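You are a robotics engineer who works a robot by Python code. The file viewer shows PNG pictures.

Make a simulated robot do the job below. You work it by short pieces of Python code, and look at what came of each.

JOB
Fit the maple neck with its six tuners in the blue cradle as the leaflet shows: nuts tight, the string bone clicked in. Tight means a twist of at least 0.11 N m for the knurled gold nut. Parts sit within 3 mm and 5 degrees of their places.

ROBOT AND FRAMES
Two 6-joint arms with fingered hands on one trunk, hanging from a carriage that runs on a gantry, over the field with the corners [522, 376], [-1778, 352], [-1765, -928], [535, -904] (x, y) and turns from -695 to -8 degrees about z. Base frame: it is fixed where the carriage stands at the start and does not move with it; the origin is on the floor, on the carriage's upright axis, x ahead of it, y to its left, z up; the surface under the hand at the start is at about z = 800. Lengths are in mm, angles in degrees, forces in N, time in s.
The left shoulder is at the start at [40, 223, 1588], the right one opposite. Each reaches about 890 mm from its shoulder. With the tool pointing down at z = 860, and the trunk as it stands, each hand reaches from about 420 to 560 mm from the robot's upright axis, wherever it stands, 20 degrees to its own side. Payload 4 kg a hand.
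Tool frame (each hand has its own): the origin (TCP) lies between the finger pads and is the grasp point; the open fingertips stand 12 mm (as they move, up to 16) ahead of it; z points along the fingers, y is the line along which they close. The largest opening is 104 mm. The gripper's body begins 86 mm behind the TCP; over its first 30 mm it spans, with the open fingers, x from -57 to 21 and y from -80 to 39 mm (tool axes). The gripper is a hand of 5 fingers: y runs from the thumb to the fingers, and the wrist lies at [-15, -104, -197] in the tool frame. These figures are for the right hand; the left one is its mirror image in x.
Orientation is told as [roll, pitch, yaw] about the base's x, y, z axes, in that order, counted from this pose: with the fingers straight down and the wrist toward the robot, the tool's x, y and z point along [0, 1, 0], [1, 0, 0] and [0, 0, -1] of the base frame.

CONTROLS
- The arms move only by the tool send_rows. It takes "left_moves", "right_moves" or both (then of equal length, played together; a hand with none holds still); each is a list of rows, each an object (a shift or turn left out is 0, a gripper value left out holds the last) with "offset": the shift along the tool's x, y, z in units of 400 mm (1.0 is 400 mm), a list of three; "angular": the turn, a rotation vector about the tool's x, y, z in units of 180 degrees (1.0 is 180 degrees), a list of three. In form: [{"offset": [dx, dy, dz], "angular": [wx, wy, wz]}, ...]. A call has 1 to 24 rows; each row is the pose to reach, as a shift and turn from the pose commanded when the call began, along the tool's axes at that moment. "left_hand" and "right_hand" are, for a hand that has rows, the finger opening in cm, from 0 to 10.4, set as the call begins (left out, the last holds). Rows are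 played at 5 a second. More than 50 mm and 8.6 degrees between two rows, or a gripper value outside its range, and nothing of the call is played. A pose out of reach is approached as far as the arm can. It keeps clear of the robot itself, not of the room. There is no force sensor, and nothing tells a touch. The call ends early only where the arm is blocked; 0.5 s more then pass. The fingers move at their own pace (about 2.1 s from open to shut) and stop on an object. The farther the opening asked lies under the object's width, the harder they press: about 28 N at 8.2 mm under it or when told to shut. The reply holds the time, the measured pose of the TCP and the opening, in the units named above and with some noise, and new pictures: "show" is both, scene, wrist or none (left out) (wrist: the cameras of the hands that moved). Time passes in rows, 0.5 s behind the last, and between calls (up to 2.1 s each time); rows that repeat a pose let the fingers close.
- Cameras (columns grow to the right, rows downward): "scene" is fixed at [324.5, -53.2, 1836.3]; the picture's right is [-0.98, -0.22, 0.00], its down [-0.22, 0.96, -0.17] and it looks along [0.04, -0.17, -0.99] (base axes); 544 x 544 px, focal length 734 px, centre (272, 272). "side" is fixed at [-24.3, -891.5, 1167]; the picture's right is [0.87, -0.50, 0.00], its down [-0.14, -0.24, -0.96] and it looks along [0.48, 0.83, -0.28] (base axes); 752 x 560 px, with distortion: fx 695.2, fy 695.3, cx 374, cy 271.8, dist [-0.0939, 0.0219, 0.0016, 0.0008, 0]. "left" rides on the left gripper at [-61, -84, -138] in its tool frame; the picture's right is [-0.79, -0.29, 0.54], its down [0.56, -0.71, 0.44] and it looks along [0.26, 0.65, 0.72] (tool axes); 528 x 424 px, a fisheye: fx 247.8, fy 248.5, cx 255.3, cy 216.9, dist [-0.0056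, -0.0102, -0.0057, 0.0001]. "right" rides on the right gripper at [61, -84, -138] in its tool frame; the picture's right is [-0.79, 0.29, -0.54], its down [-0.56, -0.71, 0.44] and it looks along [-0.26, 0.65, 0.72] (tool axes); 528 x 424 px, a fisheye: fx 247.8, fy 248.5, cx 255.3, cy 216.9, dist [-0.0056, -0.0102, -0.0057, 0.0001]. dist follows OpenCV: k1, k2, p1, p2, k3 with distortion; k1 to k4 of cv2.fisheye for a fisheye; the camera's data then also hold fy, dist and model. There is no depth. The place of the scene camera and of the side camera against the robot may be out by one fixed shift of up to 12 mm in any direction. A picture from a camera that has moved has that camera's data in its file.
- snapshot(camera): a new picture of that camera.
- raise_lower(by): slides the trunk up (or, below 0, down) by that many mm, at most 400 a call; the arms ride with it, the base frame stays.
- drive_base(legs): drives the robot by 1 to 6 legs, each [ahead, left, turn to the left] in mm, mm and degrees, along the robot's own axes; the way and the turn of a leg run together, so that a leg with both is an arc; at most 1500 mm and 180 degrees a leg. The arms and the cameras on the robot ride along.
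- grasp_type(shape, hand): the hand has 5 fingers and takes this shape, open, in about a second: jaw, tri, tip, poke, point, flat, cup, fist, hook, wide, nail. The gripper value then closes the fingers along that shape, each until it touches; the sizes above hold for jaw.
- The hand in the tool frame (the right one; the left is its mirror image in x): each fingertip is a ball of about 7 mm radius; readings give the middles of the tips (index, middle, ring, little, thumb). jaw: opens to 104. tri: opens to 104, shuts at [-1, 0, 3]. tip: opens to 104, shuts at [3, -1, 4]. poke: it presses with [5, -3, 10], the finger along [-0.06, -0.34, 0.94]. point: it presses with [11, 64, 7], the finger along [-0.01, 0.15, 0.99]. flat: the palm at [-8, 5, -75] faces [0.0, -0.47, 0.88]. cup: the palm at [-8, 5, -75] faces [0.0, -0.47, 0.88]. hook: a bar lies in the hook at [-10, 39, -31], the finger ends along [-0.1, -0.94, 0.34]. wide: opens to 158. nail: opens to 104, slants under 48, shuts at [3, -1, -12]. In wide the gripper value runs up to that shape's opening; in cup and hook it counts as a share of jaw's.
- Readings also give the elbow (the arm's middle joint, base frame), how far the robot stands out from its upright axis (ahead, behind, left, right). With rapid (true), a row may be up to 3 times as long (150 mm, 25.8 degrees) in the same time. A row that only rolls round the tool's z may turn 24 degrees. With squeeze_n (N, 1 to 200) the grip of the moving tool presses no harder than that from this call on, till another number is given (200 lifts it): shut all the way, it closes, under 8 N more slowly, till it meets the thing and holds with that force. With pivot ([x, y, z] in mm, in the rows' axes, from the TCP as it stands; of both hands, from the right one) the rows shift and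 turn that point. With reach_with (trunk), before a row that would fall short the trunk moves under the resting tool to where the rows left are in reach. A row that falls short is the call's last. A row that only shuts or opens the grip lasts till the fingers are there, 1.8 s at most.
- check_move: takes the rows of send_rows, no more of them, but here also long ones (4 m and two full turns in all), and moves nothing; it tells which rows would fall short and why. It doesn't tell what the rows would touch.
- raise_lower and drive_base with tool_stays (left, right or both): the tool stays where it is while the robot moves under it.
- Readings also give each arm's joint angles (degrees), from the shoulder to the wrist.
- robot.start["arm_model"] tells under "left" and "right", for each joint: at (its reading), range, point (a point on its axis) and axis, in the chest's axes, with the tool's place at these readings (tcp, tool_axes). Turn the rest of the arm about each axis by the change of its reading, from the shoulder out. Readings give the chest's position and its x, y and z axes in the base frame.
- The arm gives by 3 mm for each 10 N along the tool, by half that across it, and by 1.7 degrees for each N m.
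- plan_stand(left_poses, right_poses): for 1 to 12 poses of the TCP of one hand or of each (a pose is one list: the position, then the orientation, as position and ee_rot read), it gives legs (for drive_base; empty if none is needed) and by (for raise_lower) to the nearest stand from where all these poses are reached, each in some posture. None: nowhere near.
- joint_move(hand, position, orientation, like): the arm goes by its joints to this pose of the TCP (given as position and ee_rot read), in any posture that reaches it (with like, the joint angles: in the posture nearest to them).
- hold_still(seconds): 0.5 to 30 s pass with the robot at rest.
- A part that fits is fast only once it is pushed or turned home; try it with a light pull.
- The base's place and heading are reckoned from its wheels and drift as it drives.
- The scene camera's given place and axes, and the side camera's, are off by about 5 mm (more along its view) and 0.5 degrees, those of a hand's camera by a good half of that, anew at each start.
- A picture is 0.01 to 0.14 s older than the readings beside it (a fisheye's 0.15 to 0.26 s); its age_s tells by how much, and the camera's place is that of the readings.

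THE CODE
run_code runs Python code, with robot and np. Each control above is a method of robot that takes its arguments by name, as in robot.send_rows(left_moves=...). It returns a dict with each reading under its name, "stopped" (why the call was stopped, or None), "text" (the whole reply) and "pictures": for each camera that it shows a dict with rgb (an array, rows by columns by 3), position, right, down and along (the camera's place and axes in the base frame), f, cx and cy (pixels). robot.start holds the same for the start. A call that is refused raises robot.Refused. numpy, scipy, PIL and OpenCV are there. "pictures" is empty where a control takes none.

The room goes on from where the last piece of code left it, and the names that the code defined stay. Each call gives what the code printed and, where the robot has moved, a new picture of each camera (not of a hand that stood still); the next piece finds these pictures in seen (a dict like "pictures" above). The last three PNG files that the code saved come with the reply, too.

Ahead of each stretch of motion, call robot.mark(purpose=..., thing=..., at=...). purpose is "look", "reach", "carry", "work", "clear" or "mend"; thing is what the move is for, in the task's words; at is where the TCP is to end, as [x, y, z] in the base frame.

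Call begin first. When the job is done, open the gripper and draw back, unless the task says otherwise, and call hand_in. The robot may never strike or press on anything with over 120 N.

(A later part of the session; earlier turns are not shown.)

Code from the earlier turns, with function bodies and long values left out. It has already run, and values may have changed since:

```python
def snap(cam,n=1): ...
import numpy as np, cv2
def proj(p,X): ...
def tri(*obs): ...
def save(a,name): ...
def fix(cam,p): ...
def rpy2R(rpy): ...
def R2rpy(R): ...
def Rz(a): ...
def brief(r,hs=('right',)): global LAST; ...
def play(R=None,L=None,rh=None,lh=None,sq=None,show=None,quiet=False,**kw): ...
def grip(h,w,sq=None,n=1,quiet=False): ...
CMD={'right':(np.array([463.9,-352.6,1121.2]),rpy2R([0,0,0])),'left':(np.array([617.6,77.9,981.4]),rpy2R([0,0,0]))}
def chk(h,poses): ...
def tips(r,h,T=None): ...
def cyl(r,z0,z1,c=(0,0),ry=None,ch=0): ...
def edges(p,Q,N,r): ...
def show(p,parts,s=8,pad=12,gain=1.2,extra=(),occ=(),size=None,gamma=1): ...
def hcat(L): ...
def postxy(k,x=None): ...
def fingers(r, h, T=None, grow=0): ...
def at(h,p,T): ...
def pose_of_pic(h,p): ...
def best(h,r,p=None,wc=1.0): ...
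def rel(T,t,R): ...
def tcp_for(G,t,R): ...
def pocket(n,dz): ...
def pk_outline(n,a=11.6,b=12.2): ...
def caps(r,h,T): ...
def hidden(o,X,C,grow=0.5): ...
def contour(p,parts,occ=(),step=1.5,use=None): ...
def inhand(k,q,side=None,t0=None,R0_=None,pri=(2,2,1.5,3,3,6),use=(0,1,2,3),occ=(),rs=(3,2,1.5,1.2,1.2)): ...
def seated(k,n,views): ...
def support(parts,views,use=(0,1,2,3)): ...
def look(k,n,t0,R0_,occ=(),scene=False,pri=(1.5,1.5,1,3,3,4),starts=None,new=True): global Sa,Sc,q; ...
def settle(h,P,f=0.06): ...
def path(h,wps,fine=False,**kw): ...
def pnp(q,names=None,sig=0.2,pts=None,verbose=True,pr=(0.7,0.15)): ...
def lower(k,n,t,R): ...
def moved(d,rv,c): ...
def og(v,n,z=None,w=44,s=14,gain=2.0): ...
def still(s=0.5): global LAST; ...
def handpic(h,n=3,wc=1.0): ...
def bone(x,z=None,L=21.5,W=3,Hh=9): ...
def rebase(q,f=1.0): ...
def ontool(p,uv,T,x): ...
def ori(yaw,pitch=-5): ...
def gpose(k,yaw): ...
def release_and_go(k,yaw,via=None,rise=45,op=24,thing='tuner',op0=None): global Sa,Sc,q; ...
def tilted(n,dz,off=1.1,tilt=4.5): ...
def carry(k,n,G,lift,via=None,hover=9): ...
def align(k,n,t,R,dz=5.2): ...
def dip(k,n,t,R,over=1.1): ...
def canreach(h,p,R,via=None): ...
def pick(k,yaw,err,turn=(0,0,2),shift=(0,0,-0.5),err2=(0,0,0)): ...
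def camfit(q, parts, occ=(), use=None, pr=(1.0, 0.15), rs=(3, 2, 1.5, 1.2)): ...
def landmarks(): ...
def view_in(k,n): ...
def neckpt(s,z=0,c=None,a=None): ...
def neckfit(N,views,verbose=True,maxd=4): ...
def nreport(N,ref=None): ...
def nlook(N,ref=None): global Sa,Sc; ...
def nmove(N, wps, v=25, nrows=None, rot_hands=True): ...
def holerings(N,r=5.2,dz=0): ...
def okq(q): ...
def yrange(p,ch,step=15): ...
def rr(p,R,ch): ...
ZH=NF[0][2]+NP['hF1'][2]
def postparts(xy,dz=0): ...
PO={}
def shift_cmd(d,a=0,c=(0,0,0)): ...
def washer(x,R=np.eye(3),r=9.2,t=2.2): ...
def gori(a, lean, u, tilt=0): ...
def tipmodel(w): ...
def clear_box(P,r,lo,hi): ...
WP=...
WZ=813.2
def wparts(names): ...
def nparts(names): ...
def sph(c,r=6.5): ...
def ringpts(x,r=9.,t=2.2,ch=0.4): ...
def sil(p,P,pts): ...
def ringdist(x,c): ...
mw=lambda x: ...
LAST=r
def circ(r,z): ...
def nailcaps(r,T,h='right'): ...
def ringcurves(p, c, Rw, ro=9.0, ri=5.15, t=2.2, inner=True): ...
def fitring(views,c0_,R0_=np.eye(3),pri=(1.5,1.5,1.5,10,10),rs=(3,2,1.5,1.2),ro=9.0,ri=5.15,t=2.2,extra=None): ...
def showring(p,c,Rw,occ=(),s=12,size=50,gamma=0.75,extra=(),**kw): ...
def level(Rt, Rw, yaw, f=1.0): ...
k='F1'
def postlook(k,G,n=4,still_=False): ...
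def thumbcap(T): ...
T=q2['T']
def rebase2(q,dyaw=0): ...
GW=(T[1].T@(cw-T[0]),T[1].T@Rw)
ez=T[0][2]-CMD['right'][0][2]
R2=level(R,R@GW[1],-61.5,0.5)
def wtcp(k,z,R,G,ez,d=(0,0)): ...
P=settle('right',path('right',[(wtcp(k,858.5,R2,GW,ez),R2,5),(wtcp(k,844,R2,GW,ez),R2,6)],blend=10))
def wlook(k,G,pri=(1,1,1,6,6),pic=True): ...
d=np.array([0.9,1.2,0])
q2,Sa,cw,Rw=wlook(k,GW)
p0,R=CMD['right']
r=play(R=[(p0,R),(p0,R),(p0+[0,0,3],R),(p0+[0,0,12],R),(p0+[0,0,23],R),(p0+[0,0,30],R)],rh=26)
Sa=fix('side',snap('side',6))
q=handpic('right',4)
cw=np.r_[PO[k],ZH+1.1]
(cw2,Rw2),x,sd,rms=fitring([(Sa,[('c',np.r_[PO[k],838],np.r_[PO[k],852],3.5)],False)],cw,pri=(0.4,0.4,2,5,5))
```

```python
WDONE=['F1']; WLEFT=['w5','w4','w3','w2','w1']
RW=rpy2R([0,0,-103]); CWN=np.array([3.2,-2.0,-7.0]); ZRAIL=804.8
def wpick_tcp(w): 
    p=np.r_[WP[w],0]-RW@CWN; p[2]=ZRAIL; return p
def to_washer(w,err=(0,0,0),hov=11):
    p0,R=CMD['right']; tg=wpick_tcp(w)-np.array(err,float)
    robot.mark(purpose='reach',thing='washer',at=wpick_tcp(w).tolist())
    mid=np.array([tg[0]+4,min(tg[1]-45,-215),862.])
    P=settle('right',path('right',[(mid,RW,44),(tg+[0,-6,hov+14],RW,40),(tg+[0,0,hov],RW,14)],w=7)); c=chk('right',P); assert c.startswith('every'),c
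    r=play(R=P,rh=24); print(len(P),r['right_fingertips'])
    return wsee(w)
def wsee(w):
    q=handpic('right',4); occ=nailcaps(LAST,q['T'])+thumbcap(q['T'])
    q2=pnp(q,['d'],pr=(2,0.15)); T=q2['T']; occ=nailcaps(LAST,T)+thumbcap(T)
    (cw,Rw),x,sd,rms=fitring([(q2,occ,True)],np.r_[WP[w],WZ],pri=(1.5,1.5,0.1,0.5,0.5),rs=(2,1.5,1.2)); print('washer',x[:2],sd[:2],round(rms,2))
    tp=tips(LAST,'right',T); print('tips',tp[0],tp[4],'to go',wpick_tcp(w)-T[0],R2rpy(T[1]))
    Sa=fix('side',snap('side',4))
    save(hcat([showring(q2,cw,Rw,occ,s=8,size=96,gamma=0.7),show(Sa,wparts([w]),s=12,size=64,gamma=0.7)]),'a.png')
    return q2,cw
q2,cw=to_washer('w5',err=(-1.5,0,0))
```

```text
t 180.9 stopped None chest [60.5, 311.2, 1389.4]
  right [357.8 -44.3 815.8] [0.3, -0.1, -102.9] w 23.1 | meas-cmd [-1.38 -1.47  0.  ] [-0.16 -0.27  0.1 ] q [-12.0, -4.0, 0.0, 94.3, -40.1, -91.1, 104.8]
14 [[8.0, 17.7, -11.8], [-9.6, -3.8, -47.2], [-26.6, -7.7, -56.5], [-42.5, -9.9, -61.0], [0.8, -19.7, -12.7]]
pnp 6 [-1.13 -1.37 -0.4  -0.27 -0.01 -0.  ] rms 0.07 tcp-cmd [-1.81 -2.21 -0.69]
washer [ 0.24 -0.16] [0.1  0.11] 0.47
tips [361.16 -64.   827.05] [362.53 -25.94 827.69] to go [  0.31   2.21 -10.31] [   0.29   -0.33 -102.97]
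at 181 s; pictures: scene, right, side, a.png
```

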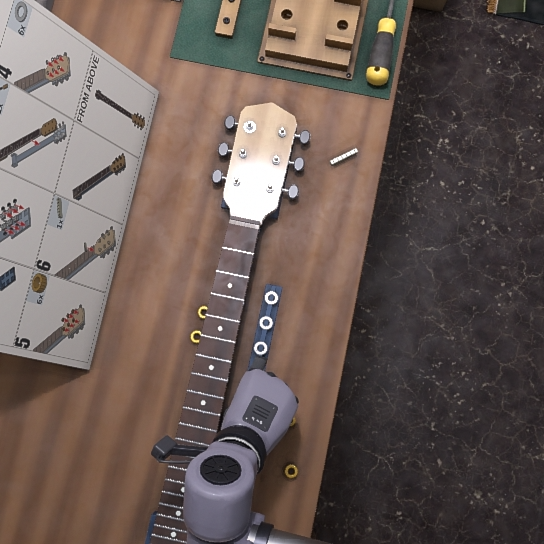

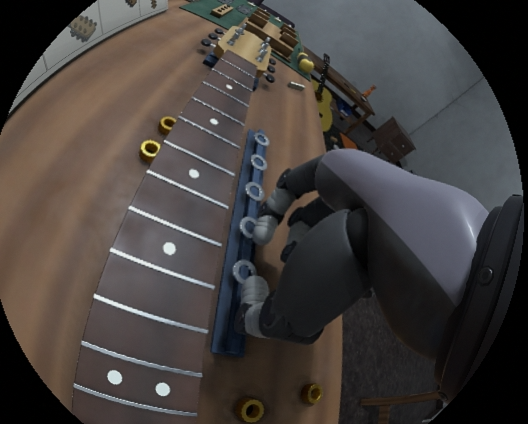

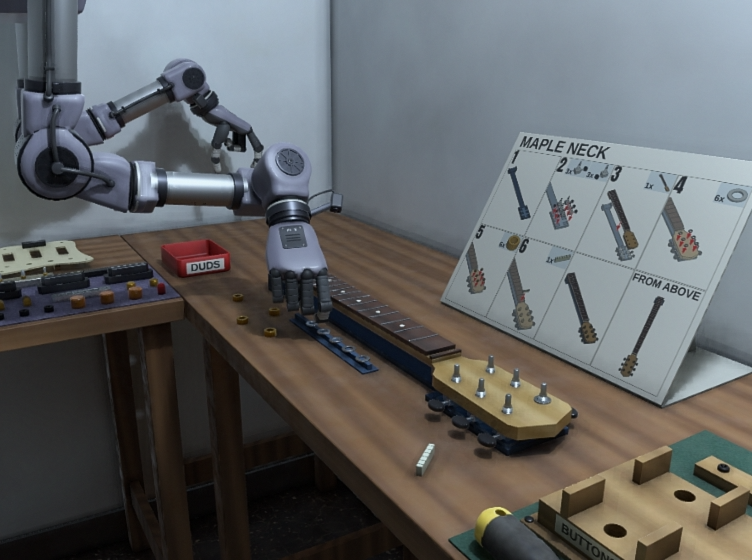

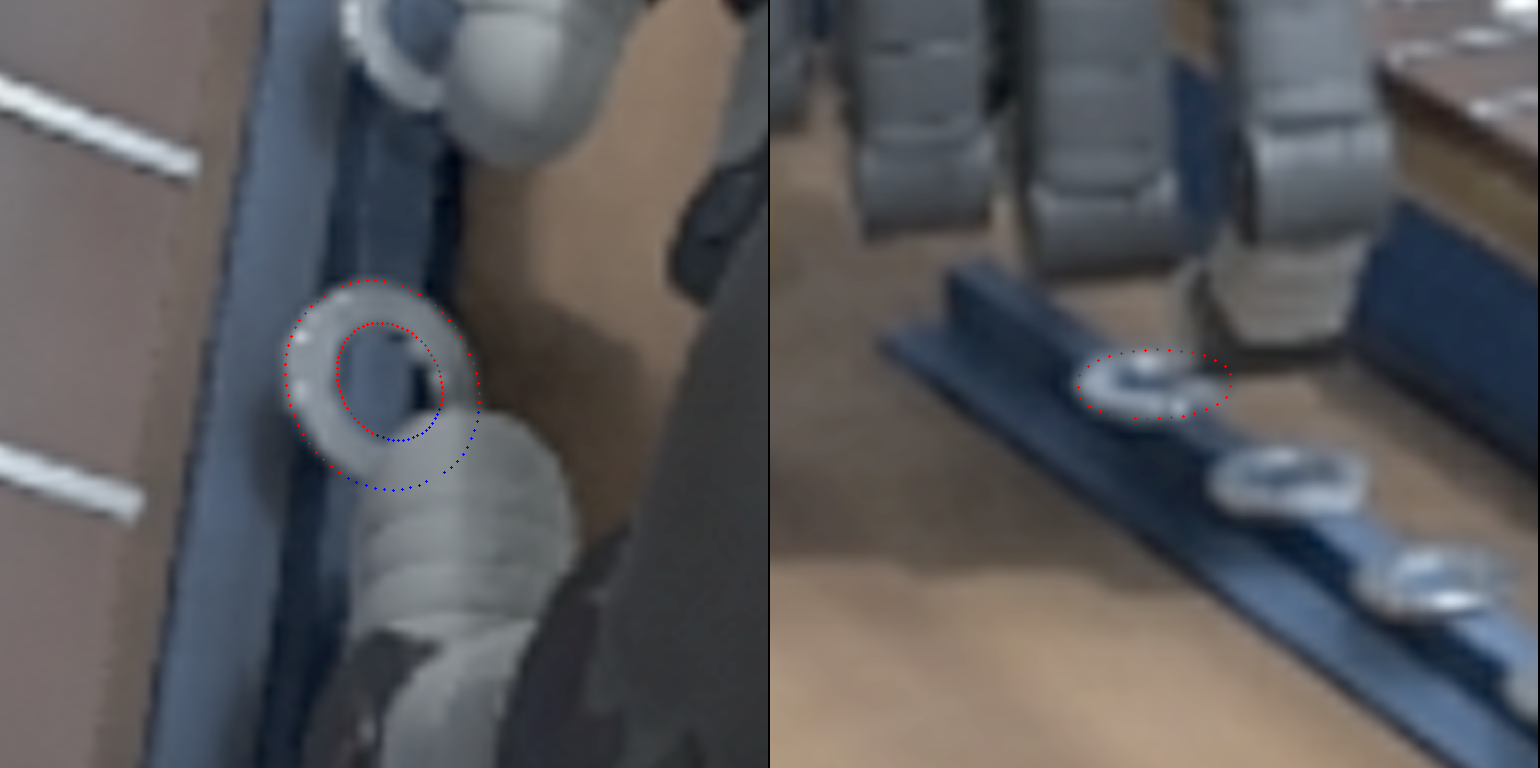

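```python
def wdown(w,q2,cw,extra=0.0):
    p0,R=CMD['right']; d=wpick_tcp(w)-q2['T'][0]; d[:2]+=cw[:2]-WP[w]; d[2]-=extra; l=d*[1,1,0]
    r=play(R=[(p0+l*0.8+[0,0,d[2]*0.35],R),(p0+l+[0,0,d[2]*0.7],R),(p0+l+[0,0,d[2]*0.93],R),(p0+d,R)]); print(r['right_fingertips'])
wdown('w5',q2,cw,0.2)
q2,cw=wsee('w5')
```

```text
t 181.8 stopped None chest [60.5, 311.2, 1389.4]
  right [359.7 -40.9 807.1] [0.3, 0.0, -102.9] w 23.1 | meas-cmd [-0.03 -0.12  1.81] [-0.07 -0.29  0.1 ] q [-11.7, -4.4, 0.0, 92.5, -40.4, -89.9, 105.8]
[[8.0, 17.7, -11.8], [-9.6, -3.8, -47.2], [-26.6, -7.7, -56.5], [-42.5, -9.9, -61.0], [0.8, -19.7, -12.7]]
pnp 6 [-1.5   0.17 -0.41 -0.17 -0.01 -0.04] rms 0.08 tcp-cmd [-1.93  0.21  0.85]
washer [0.16 0.03] [0.12 0.1 ] 0.56
tips [361.58 -59.56 818.05] [362.96 -21.49 818.78] to go [-0.12 -2.26 -1.35] [   0.25   -0.2  -102.98]
at 182 s; pictures: scene, right, side, a.png
```

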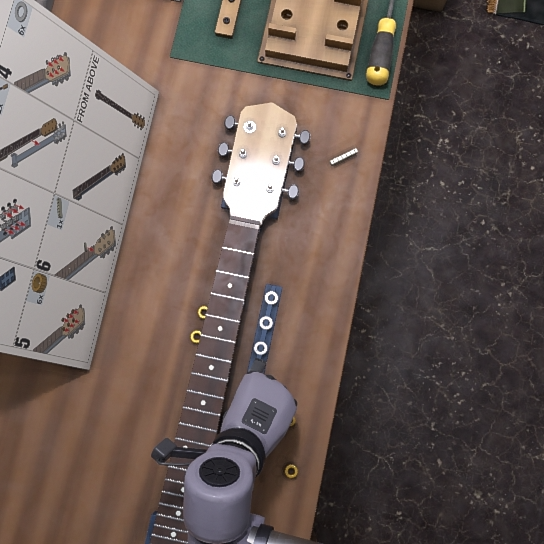

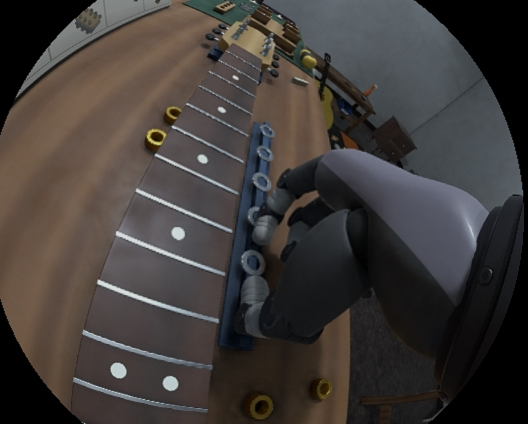

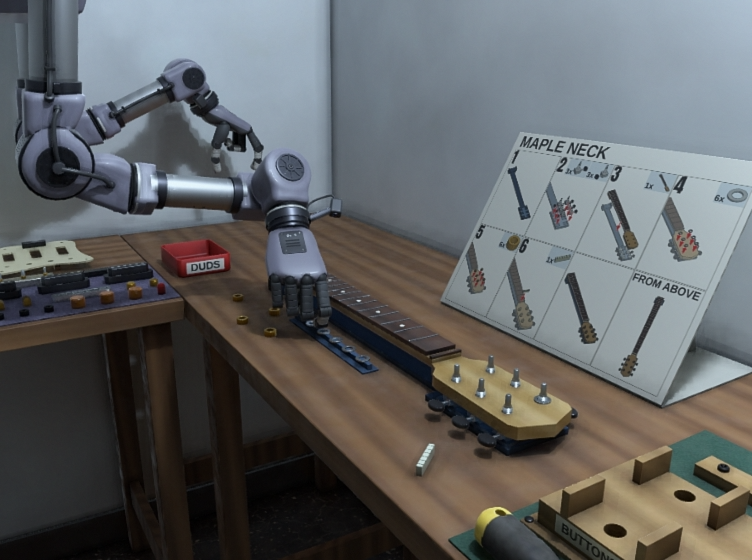

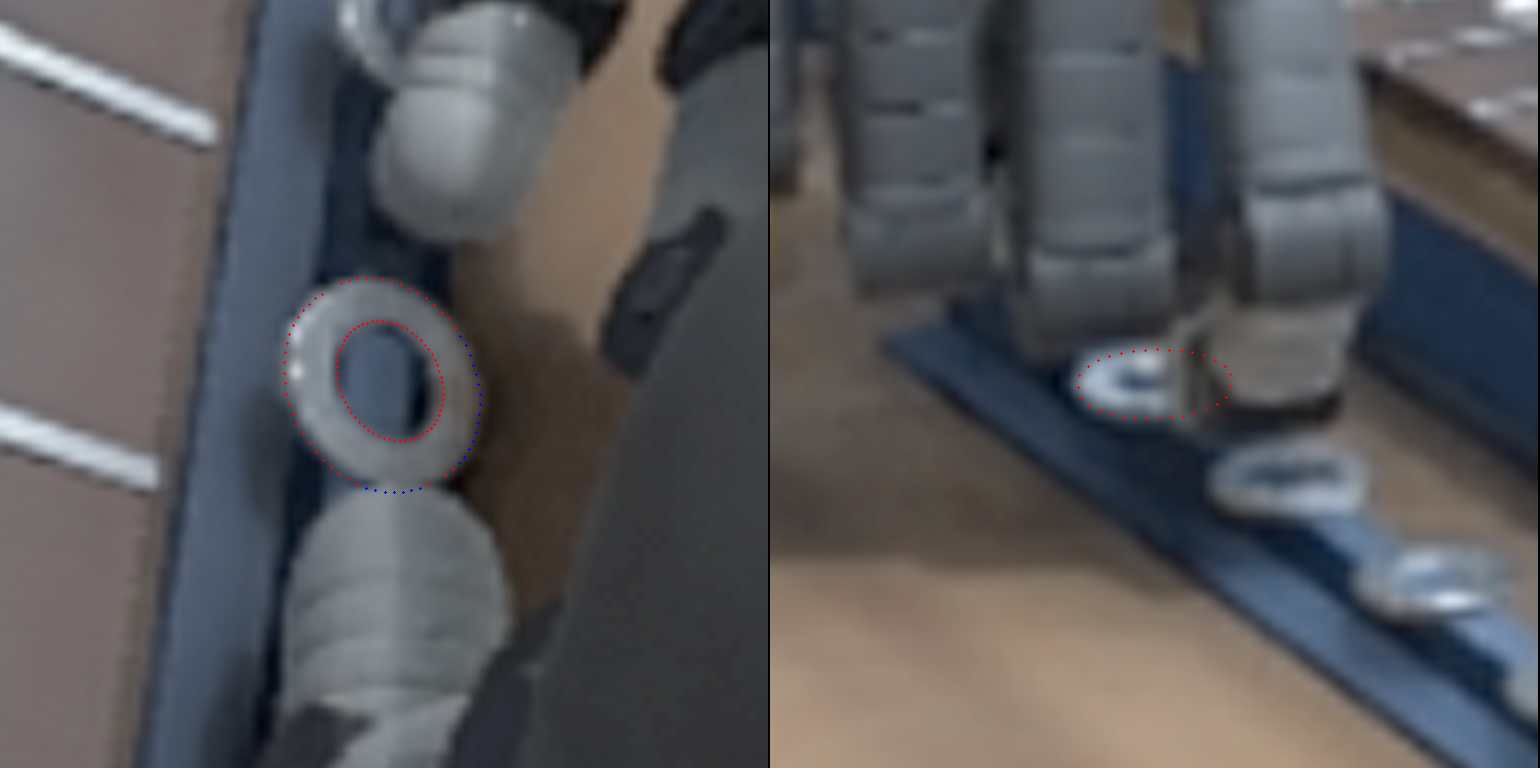

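```python
p0,R=CMD['right']
r=play(R=[(p0+[0,-0.8,-1.7],R)]); print(r['right_fingertips'])
r=grip('right',0,sq=5); print(r['right_fingertips'])
def wheld(c0=(3.0,-2.7,-7.0)):
    q=handpic('right',4); T=q['T']; occ=nailcaps(LAST,T)
    (cw,Rw),x,sd,rms=fitring([(q,occ,True)],T[0]+T[1]@np.array(c0),pri=(1.5,1.5,1.0,10,10)); G=(T[1].T@(cw-T[0]),T[1].T@Rw); print('held',x,sd,round(rms,2),'in tool',G[0])
    Sa=fix('side',snap('side',4))
    save(hcat([showring(q,cw,Rw,occ,s=10,size=76,gamma=0.7),showring(Sa,cw,Rw,occ,s=13,size=58,gamma=0.7)]),'a.png'); return G,T,Rw
GW,T,Rw=wheld()
```

```text
t 182.3 stopped None chest [60.5, 311.1, 1389.4]
  right [359.4 -41.8 807.4] [0.4, 0.0, -103.0] w 23.0 | meas-cmd [-0.33 -0.22  3.81] [-0.09 -0.39  0.  ] q [-11.7, -4.2, 0.0, 92.2, -40.2, -89.7, 106.0]
[[8.0, 17.7, -11.8], [-9.6, -3.8, -47.2], [-26.6, -7.7, -56.5], [-42.5, -9.9, -61.0], [0.8, -19.7, -12.7]]
t 183.0 stopped None chest [60.5, 311.1, 1389.4]
  right [359.5 -42.  807.6] [0.4, 0.0, -103.0] w 13.7 | meas-cmd [-0.23 -0.42  4.01] [-0.09 -0.39  0.  ] q [-11.7, -4.2, 0.0, 92.2, -40.2, -89.7, 106.0]
[[6.5, 11.8, -11.3], [-9.6, -3.8, -47.2], [-26.6, -7.7, -56.5], [-42.5, -9.9, -61.0], [1.2, -15.1, -12.4]]
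held [  0.19  -1.33   0.05  12.84 -14.7 ] [0.49 0.5  0.88 1.7  1.23] 0.55 in tool [ 3.49 -1.45 -7.05]
at 183 s; pictures: scene, right, side, a.png
```

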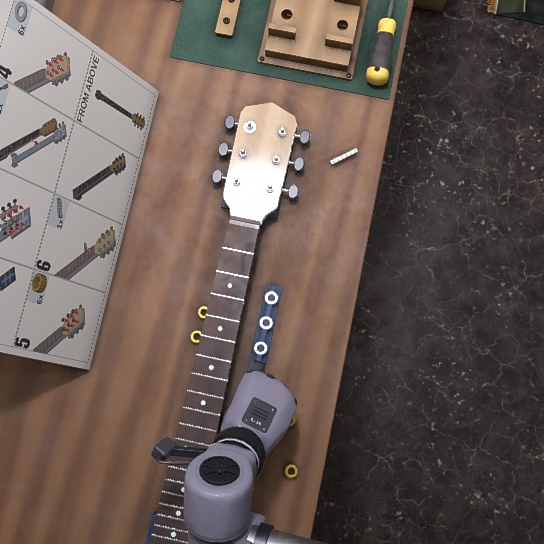

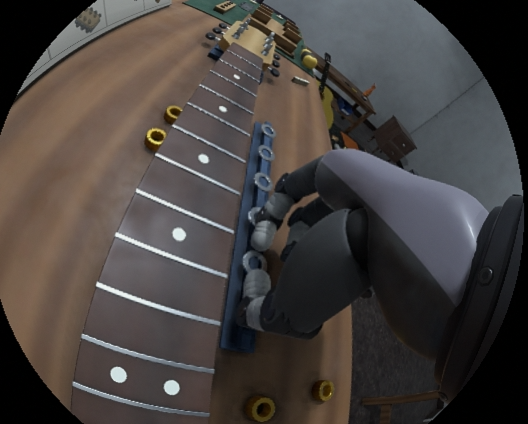

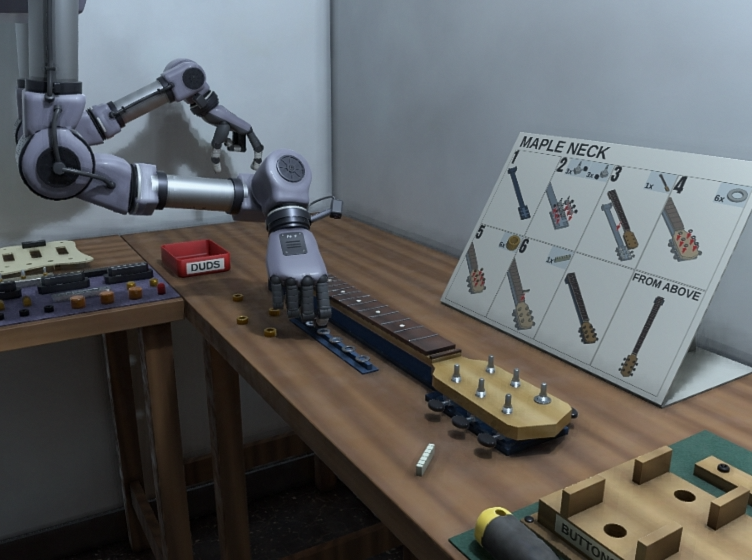

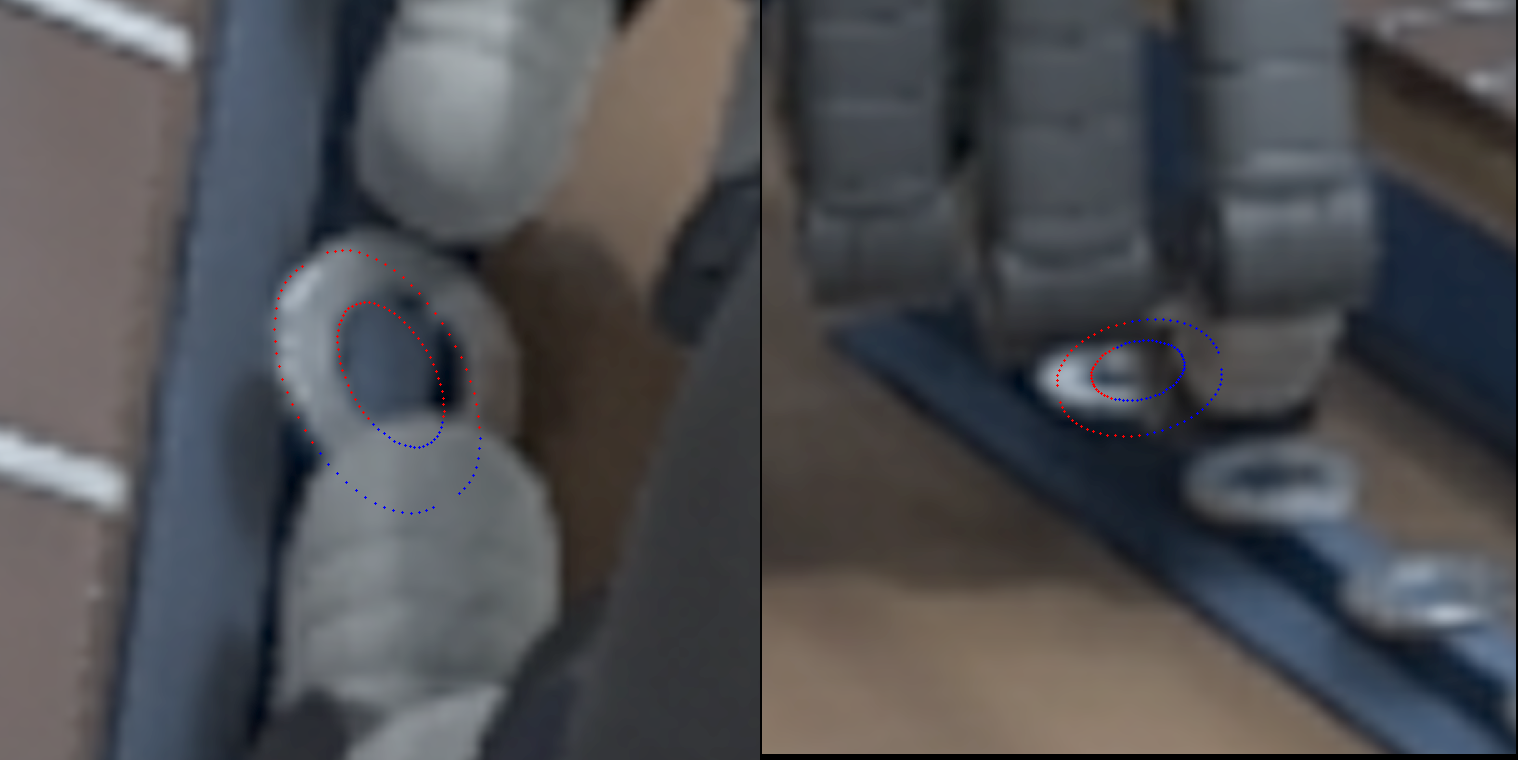

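```python
r=still(0.6); brief(r); print(r['right_fingertips'])
GW,T,Rw=wheld()
```

```text
t 183.6 stopped None chest [60.5, 311.2, 1389.4]
  right [359.4 -41.7 807.5] [0.4, 0.0, -103.0] w 11.1 | meas-cmd [-0.33 -0.12  3.91] [-0.09 -0.39  0.  ] q [-11.7, -4.2, 0.0, 92.2, -40.2, -89.7, 106.0]
[[7.6, 10.6, -12.1], [-10.4, -3.2, -50.6], [-25.3, -7.2, -58.2], [-41.3, -10.0, -64.5], [-0.3, -16.0, -13.8]]
held [-1.01 -1.29  0.44  2.67  1.79] [0.47 0.47 0.84 2.11 1.56] 0.49 in tool [ 2.31 -1.21 -7.44]
at 184 s; pictures: scene, side, a.png
```

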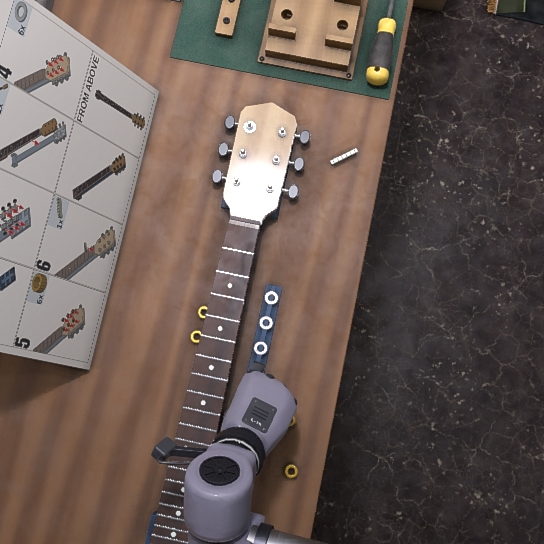

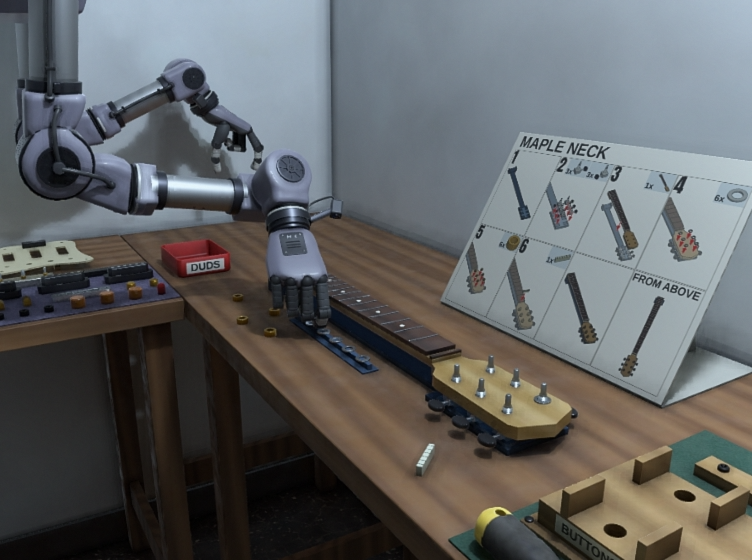

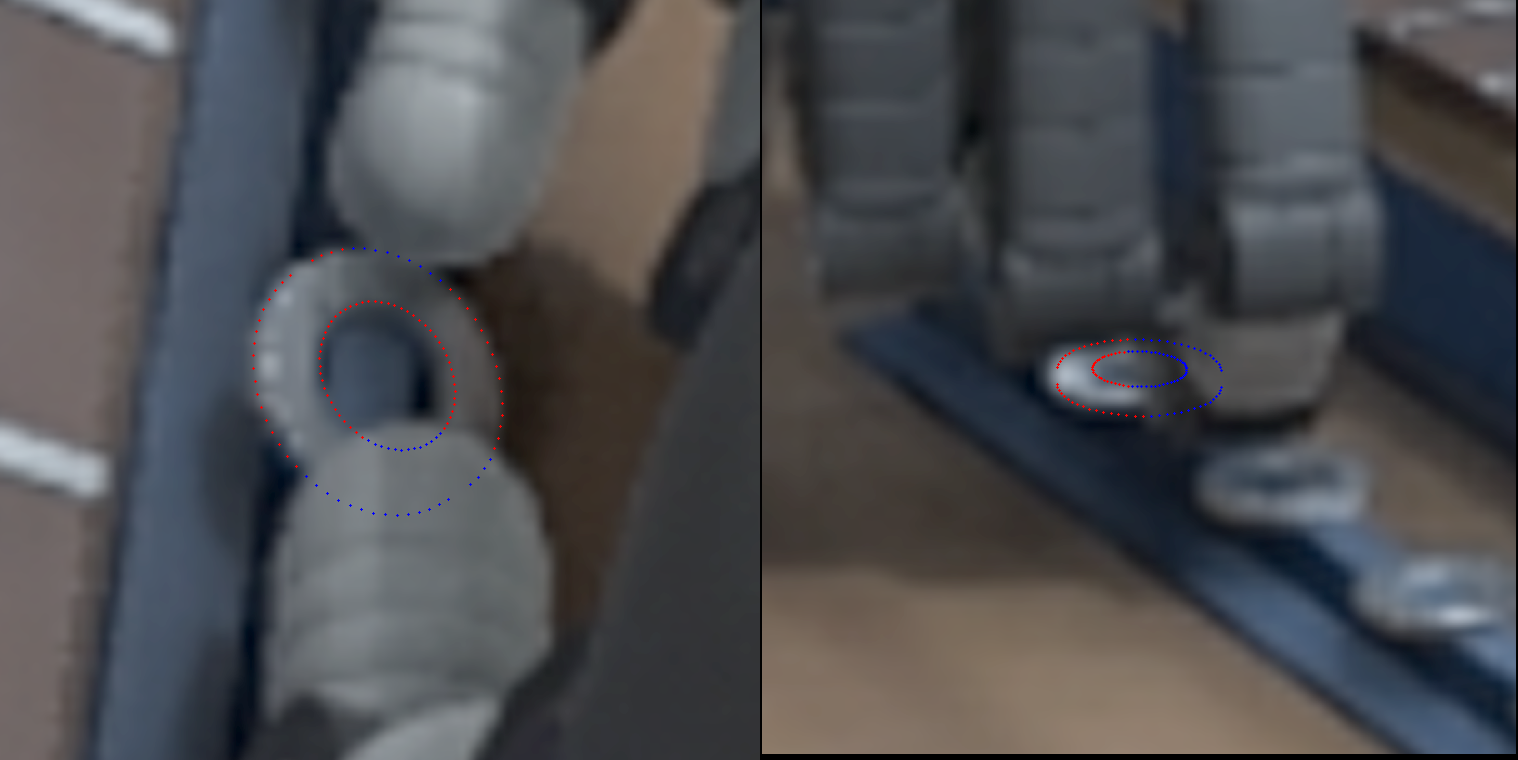

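```python
def to_post(k,G,err=(-1.0,-0.9,2.0),yaw=-62,Rp=None):
    p0,R=CMD['right']; Rp=rpy2R([0,0,yaw]) if Rp is None else Rp
    tg=np.r_[PO[k],859.5]-Rp@G[0]-np.array(err)
    robot.mark(purpose='carry',thing='washer',at=(tg-[0,0,19]).tolist())
    L=[(p0+[0,0,z],R) for z in(4,12)]
    mid=np.array([p0[0]+6,min(p0[1]-50,-170),866.])
    P=settle('right',L+path('right',[(p0+[0,-4,36],R,20),(mid,rpy2R([0,0,-90]),42),(tg+[-4,22,12],Rp,42),(tg,Rp,13)],w=7,start=L[-1])); c=chk('right',P); assert c.startswith('every'),c
    r=play(R=P); print(len(P),r['right_fingertips'])
    return wlook(k,G,pri=(1.5,1.5,1.2,8,8))
k='F2'; GW=(np.array([2.7,-2.0,-7.0]),GW[1])
q2,Sa,cw,Rw=to_post(k,GW)
```

```text
t 187.0 stopped None chest [60.5, 311.1, 1389.4]
  right [ 442.7 -375.8  853.8] [0.1, 0.1, -61.9] w 9.5 | meas-cmd [-3.22  0.89  3.3 ] [ 0.14 -0.04  0.1 ] q [-4.2, 42.9, 0.0, 69.7, 10.6, -50.1, 65.4]
15 [[6.7, 9.9, -11.7], [-9.7, -3.6, -56.9], [-26.9, -5.3, -64.8], [-43.1, -8.3, -68.8], [-1.1, -15.0, -12.9]]
camfit [-0.75 -0.5  -1.02  0.2   0.01 -0.04] [0.06 0.09 0.14 0.1  0.09 0.05] 0.66 tcp-cmd [-2.59  0.32  1.05]
ring [ 0.83 -0.01 -0.55  5.66 -3.55] [0.13 0.19 0.22 1.15 2.11] 0.41 in tool [ 3.42 -1.6  -6.45] off [ -0.76   1.17 858.01] n [-0.   -0.12  0.99]
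at 187 s; pictures: scene, right, side, a.png
```

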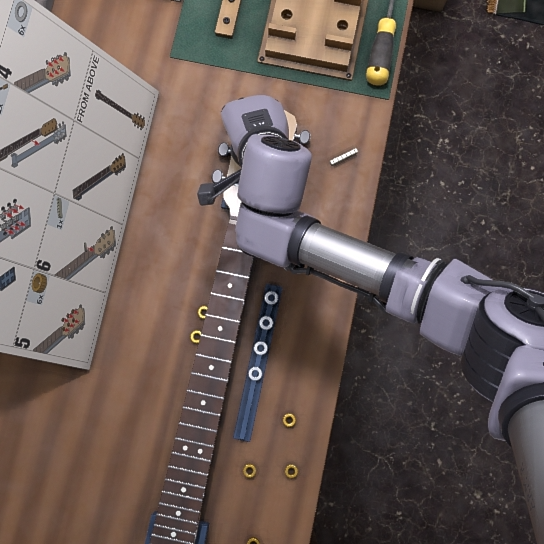

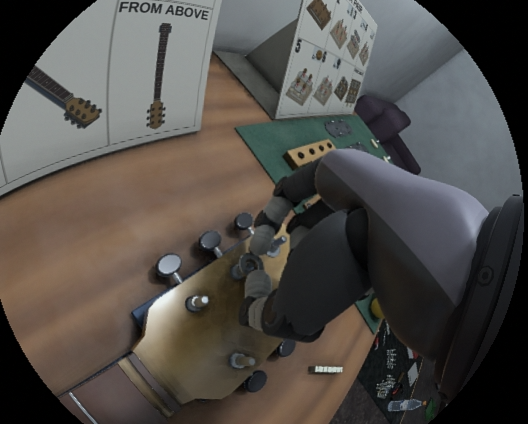

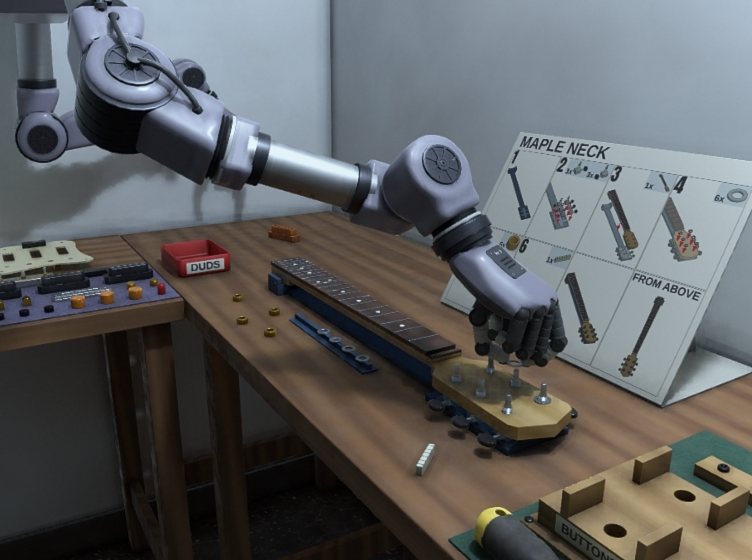

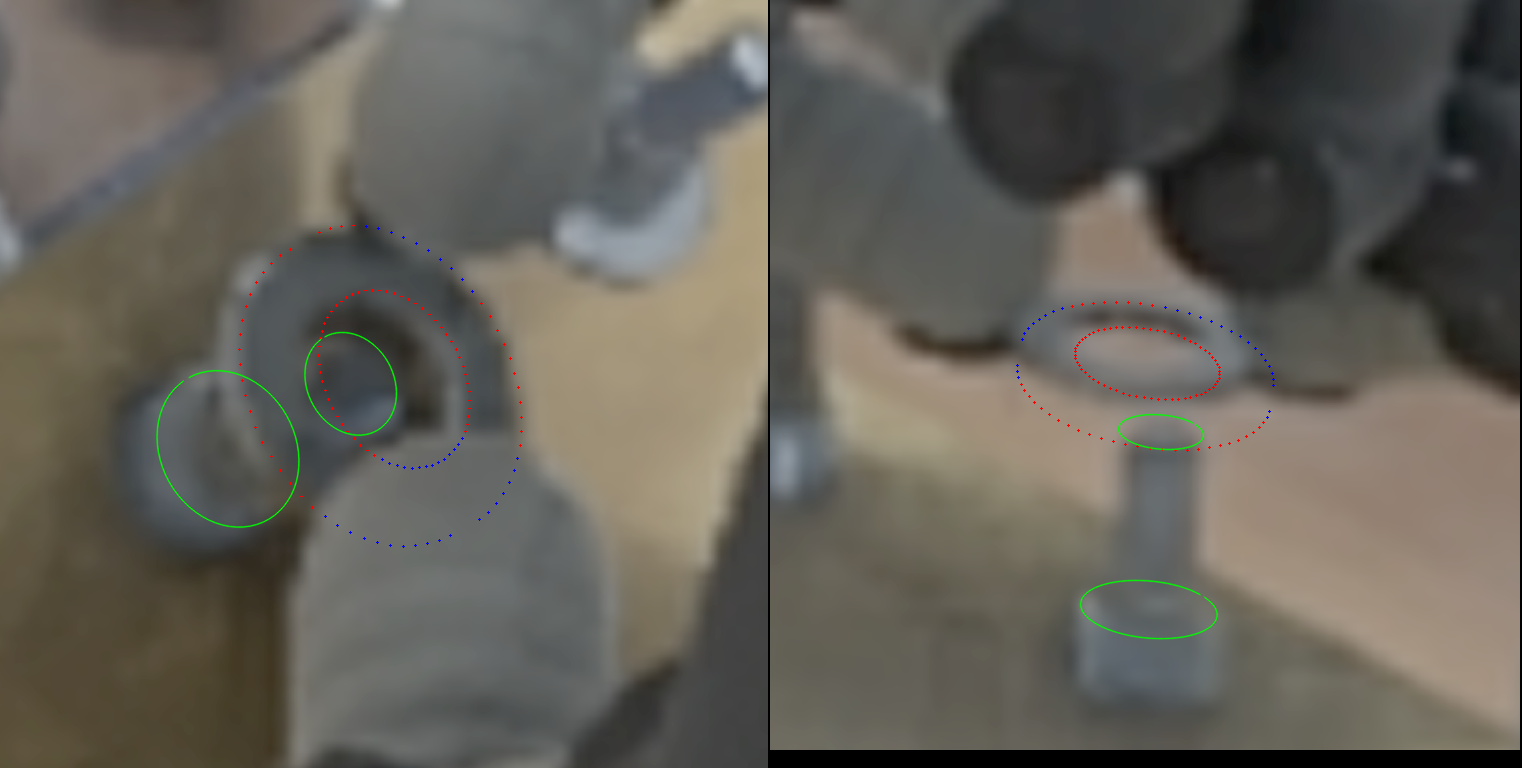

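```python
def fitring2(views,c,Rw,pri=(1.2,1.2,1.2,6,6),t=1.8,ro=9.05):
    v=c-views[0][0]['position']; v/=np.linalg.norm(v); best_=None
    for dz in(-2.4,-1.2,0,1.2,2.4):
        (c2,R2),x,sd,rms=fitring(views,c+v*dz,Rw,pri=pri,rs=(1.6,1.3,1.1),t=t,ro=ro)
        sc=0
        for p,occ,inner in views:
            X=ringcurves(p,c2,R2,ro=ro,t=t,inner=False)[0]; U=proj(p,X); u=proj(p,circ(ro,0)@R2.T+c2); Tn=np.roll(u,-1,0)-np.roll(u,1,0); ln=np.linalg.norm(Tn,axis=1); N=np.c_[Tn[:,1],-Tn[:,0]]/ln[:,None]
            ok=~hidden(p['position'],X,occ,grow=0.8)
            if ok.sum()<3: continue
            d,w=edges(p,U[ok],N[ok],1.2); sc+=(w*np.exp(-(d/0.45)**2)*np.minimum(ln[ok],3)).sum()
        sc-=0.6*((c2-c)**2).sum()
        if best_ is None or sc>best_[0]: best_=(sc,c2,R2,sd,rms)
    return best_
def wfit(k,q2,Sa,G):
    T=q2['T']; occ=nailcaps(LAST,T); pc=[('c',np.r_[PO[k],838],np.r_[PO[k],852.5],3.6)]
    c=T[0]+T[1]@G[0]
    sc,cw,Rw,sd,rms=fitring2([(q2,occ+(pc if c[2]<852 else []),True),(Sa,occ+pc,False)],c,T[1]@G[1])
    print('ring',round(sc,1),sd,round(rms,2),'in tool',T[1].T@(cw-T[0]),'off',cw-np.r_[PO[k],0],'n',Rw[:,2])
    ex=[circ(3,853.9)+[*PO[k],0],circ(4.85,840)+[*PO[k],0]]
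    save(hcat([showring(q2,cw,Rw,occ,s=12,size=64,extra=ex,gamma=0.65,t=1.8),showring(Sa,cw,Rw,occ,s=15,size=50,extra=ex,gamma=0.65,t=1.8)]),'a.png')
    return cw,Rw
def wlook(k,G,pri=None):
    q=handpic('right',4); Sa=fix('side',snap('side',6)); occ=nailcaps(LAST,q['T'])
    q2=camfit(q,landmarks(),occ+thumbcap(q['T']),pr=(2.0,0.2),rs=(4,3,2,1.5,1.2))
    return (q2,Sa)+wfit(k,q2,Sa,G)
GW=(np.array([3.0,-2.3,-7.6]),rpy2R([0,0,0]).T)
cw,Rw=wfit(k,q2,Sa,GW)
```

```text
ring 88.9 [0.12 0.18 0.2  1.02 1.68] 0.38 in tool [ 4.5  -3.27 -9.01] off [ -0.6    3.14 860.58] n [-0.05 -0.12  0.99]
at 187 s; pictures: a.png
```

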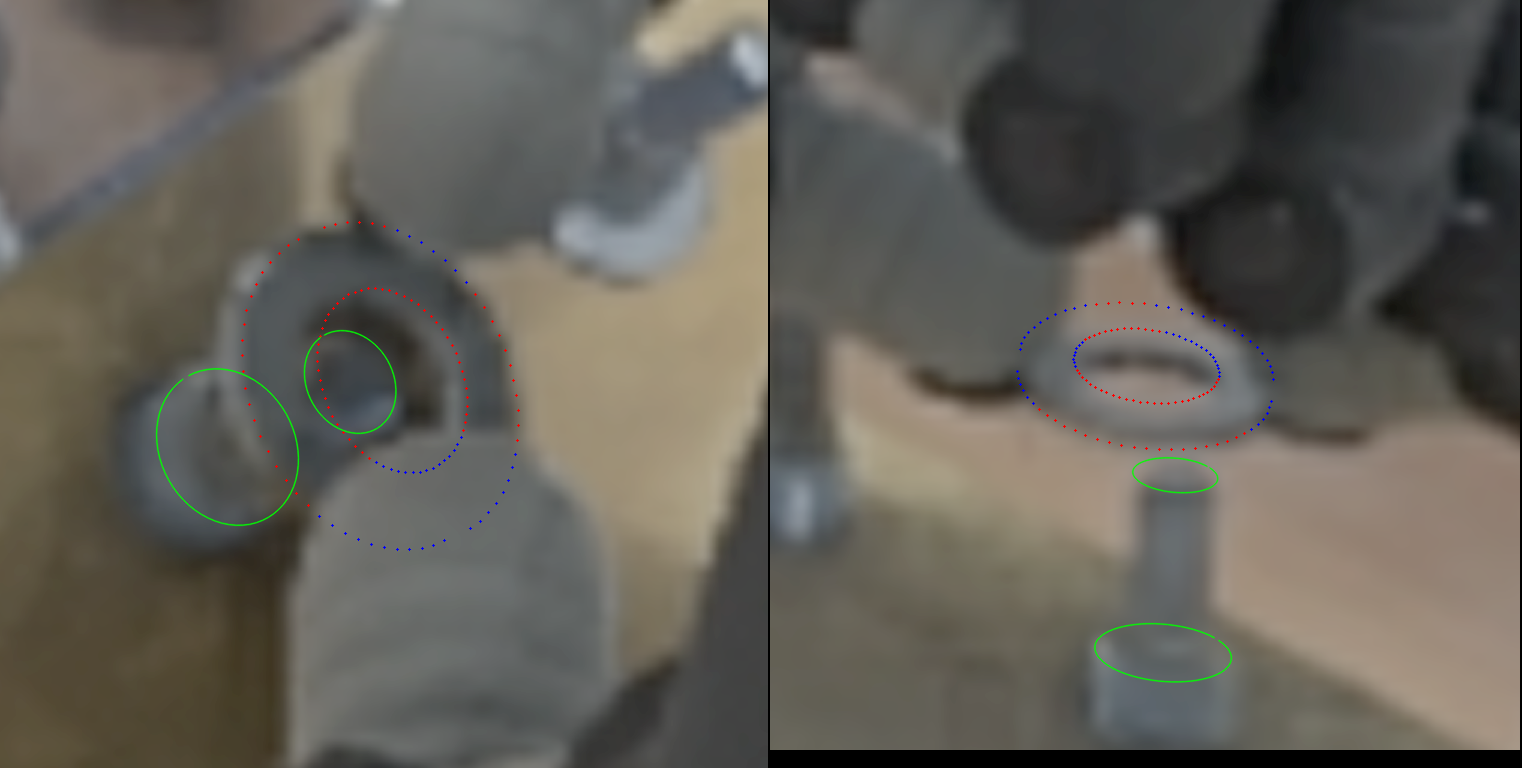

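```python
X,e=tri((q2,proj(q2,cw)+[-1.2,0.4]),(Sa,proj(Sa,cw)+[0.1,0.55])); T=q2['T']; print(X-np.r_[PO[k],0],e,T[1].T@(X-T[0]))
def fitring2(views,c,Rw,pri=(1.0,1.0,1.0,2.0,2.0),t=1.8,ro=9.05):
    p=views[0][0]; v=c-p['position']; v/=np.linalg.norm(v); best_=None
    for dz,dr in((-1.5,0),(0,0),(1.5,0),(0,-0.8),(0,0.8),(-1.2,-0.8),(1.2,-0.8)):
        (c2,R2),x,sd,rms=fitring([(a,b,False) for a,b,_ in views],c+v*dz+p['right']*dr,Rw,pri=pri,rs=(1.6,1.3,1.1),t=t,ro=ro)
        sc=0
        for p_,occ,inner in views:
            X=ringcurves(p_,c2,R2,ro=ro,t=t,inner=False)[0]; U=proj(p_,X); u=proj(p_,circ(ro,0)@R2.T+c2); Tn=np.roll(u,-1,0)-np.roll(u,1,0); ln=np.linalg.norm(Tn,axis=1); N=np.c_[Tn[:,1],-Tn[:,0]]/ln[:,None]
            ok=~hidden(p_['position'],X,occ,grow=0.8)
            if ok.sum()<3: continue
            d,w=edges(p_,U[ok],N[ok],1.2); sc+=(w*np.exp(-(d/0.45)**2)*np.minimum(ln[ok],3)).sum()
        sc-=0.8*((c2-c)**2).sum()
        if best_ is None or sc>best_[0]: best_=(sc,c2,R2,sd,rms)
    return best_
GW=(np.array([3.6,-2.3,-7.6]),rpy2R([0,0,0]).T)
cw,Rw=wfit(k,q2,Sa,GW)
```

```text
[ -0.33   3.4  859.74] [0.12436757975504768, 0.12436757975533688] [ 4.86 -3.37 -8.18]
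ring 90.4 [0.14 0.17 0.17 0.99 1.36] 0.38 in tool [ 4.94 -2.97 -8.01] off [ -0.06   3.09 859.57] n [ 0.01 -0.01  1.  ]
at 187 s; pictures: a.png
```

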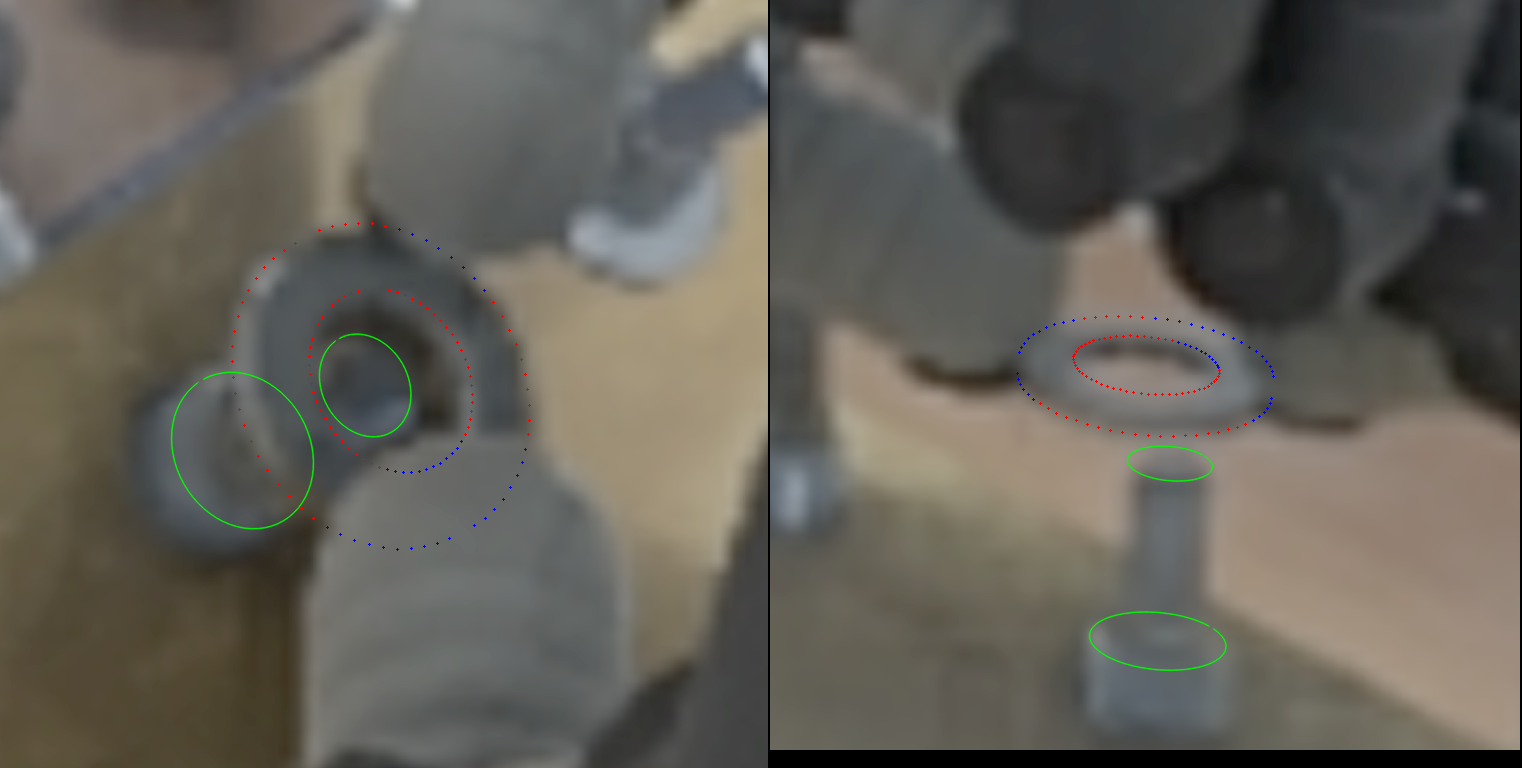

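```python
def wthread(k,q2,cw,Rw,ff=(0.4,0.7),z=843.5):
    global GW
    T=q2['T']; GW=(T[1].T@(cw-T[0]),T[1].T@Rw); p0,R=CMD['right']; l=np.r_[PO[k]-cw[:2]+ff,0]; dz=z-cw[2]
    P=settle('right',path('right',[(p0+l+[0,0,858-cw[2]],R,5),(p0+l+[0,0,dz],R,6)],blend=10))
    r=play(R=P); print(len(P),r['right_fingertips']); return wlook(k,GW)
q2,Sa,cw,Rw=wthread(k,q2,cw,Rw)
```

```text
t 188.3 stopped None chest [60.4, 311.1, 1389.4]
  right [ 445.4 -379.1  836.5] [0.0, 0.0, -61.9] w 9.5 | meas-cmd [-0.99 -0.03  2.07] [0.  0.  0.1] q [-1.5, 40.8, 0.0, 64.5, 9.1, -47.1, 63.6]
5 [[6.7, 9.9, -11.7], [-9.7, -3.6, -56.9], [-26.9, -5.3, -64.8], [-43.1, -8.3, -68.8], [-1.1, -15.0, -12.9]]
camfit [-0.2  -0.85  0.02  0.4  -0.14 -0.04] [0.05 0.07 0.13 0.1  0.08 0.05] 0.7 tcp-cmd [-1.43 -1.15  1.04]
ring 77.2 [0.12 0.27 0.23 1.63 1.56] 0.38 in tool [ 5.23 -3.61 -8.77] off [  1.5   -0.08 844.27] n [ 0.01 -0.02  1.  ]
at 188 s; pictures: scene, right, side, a.png
```

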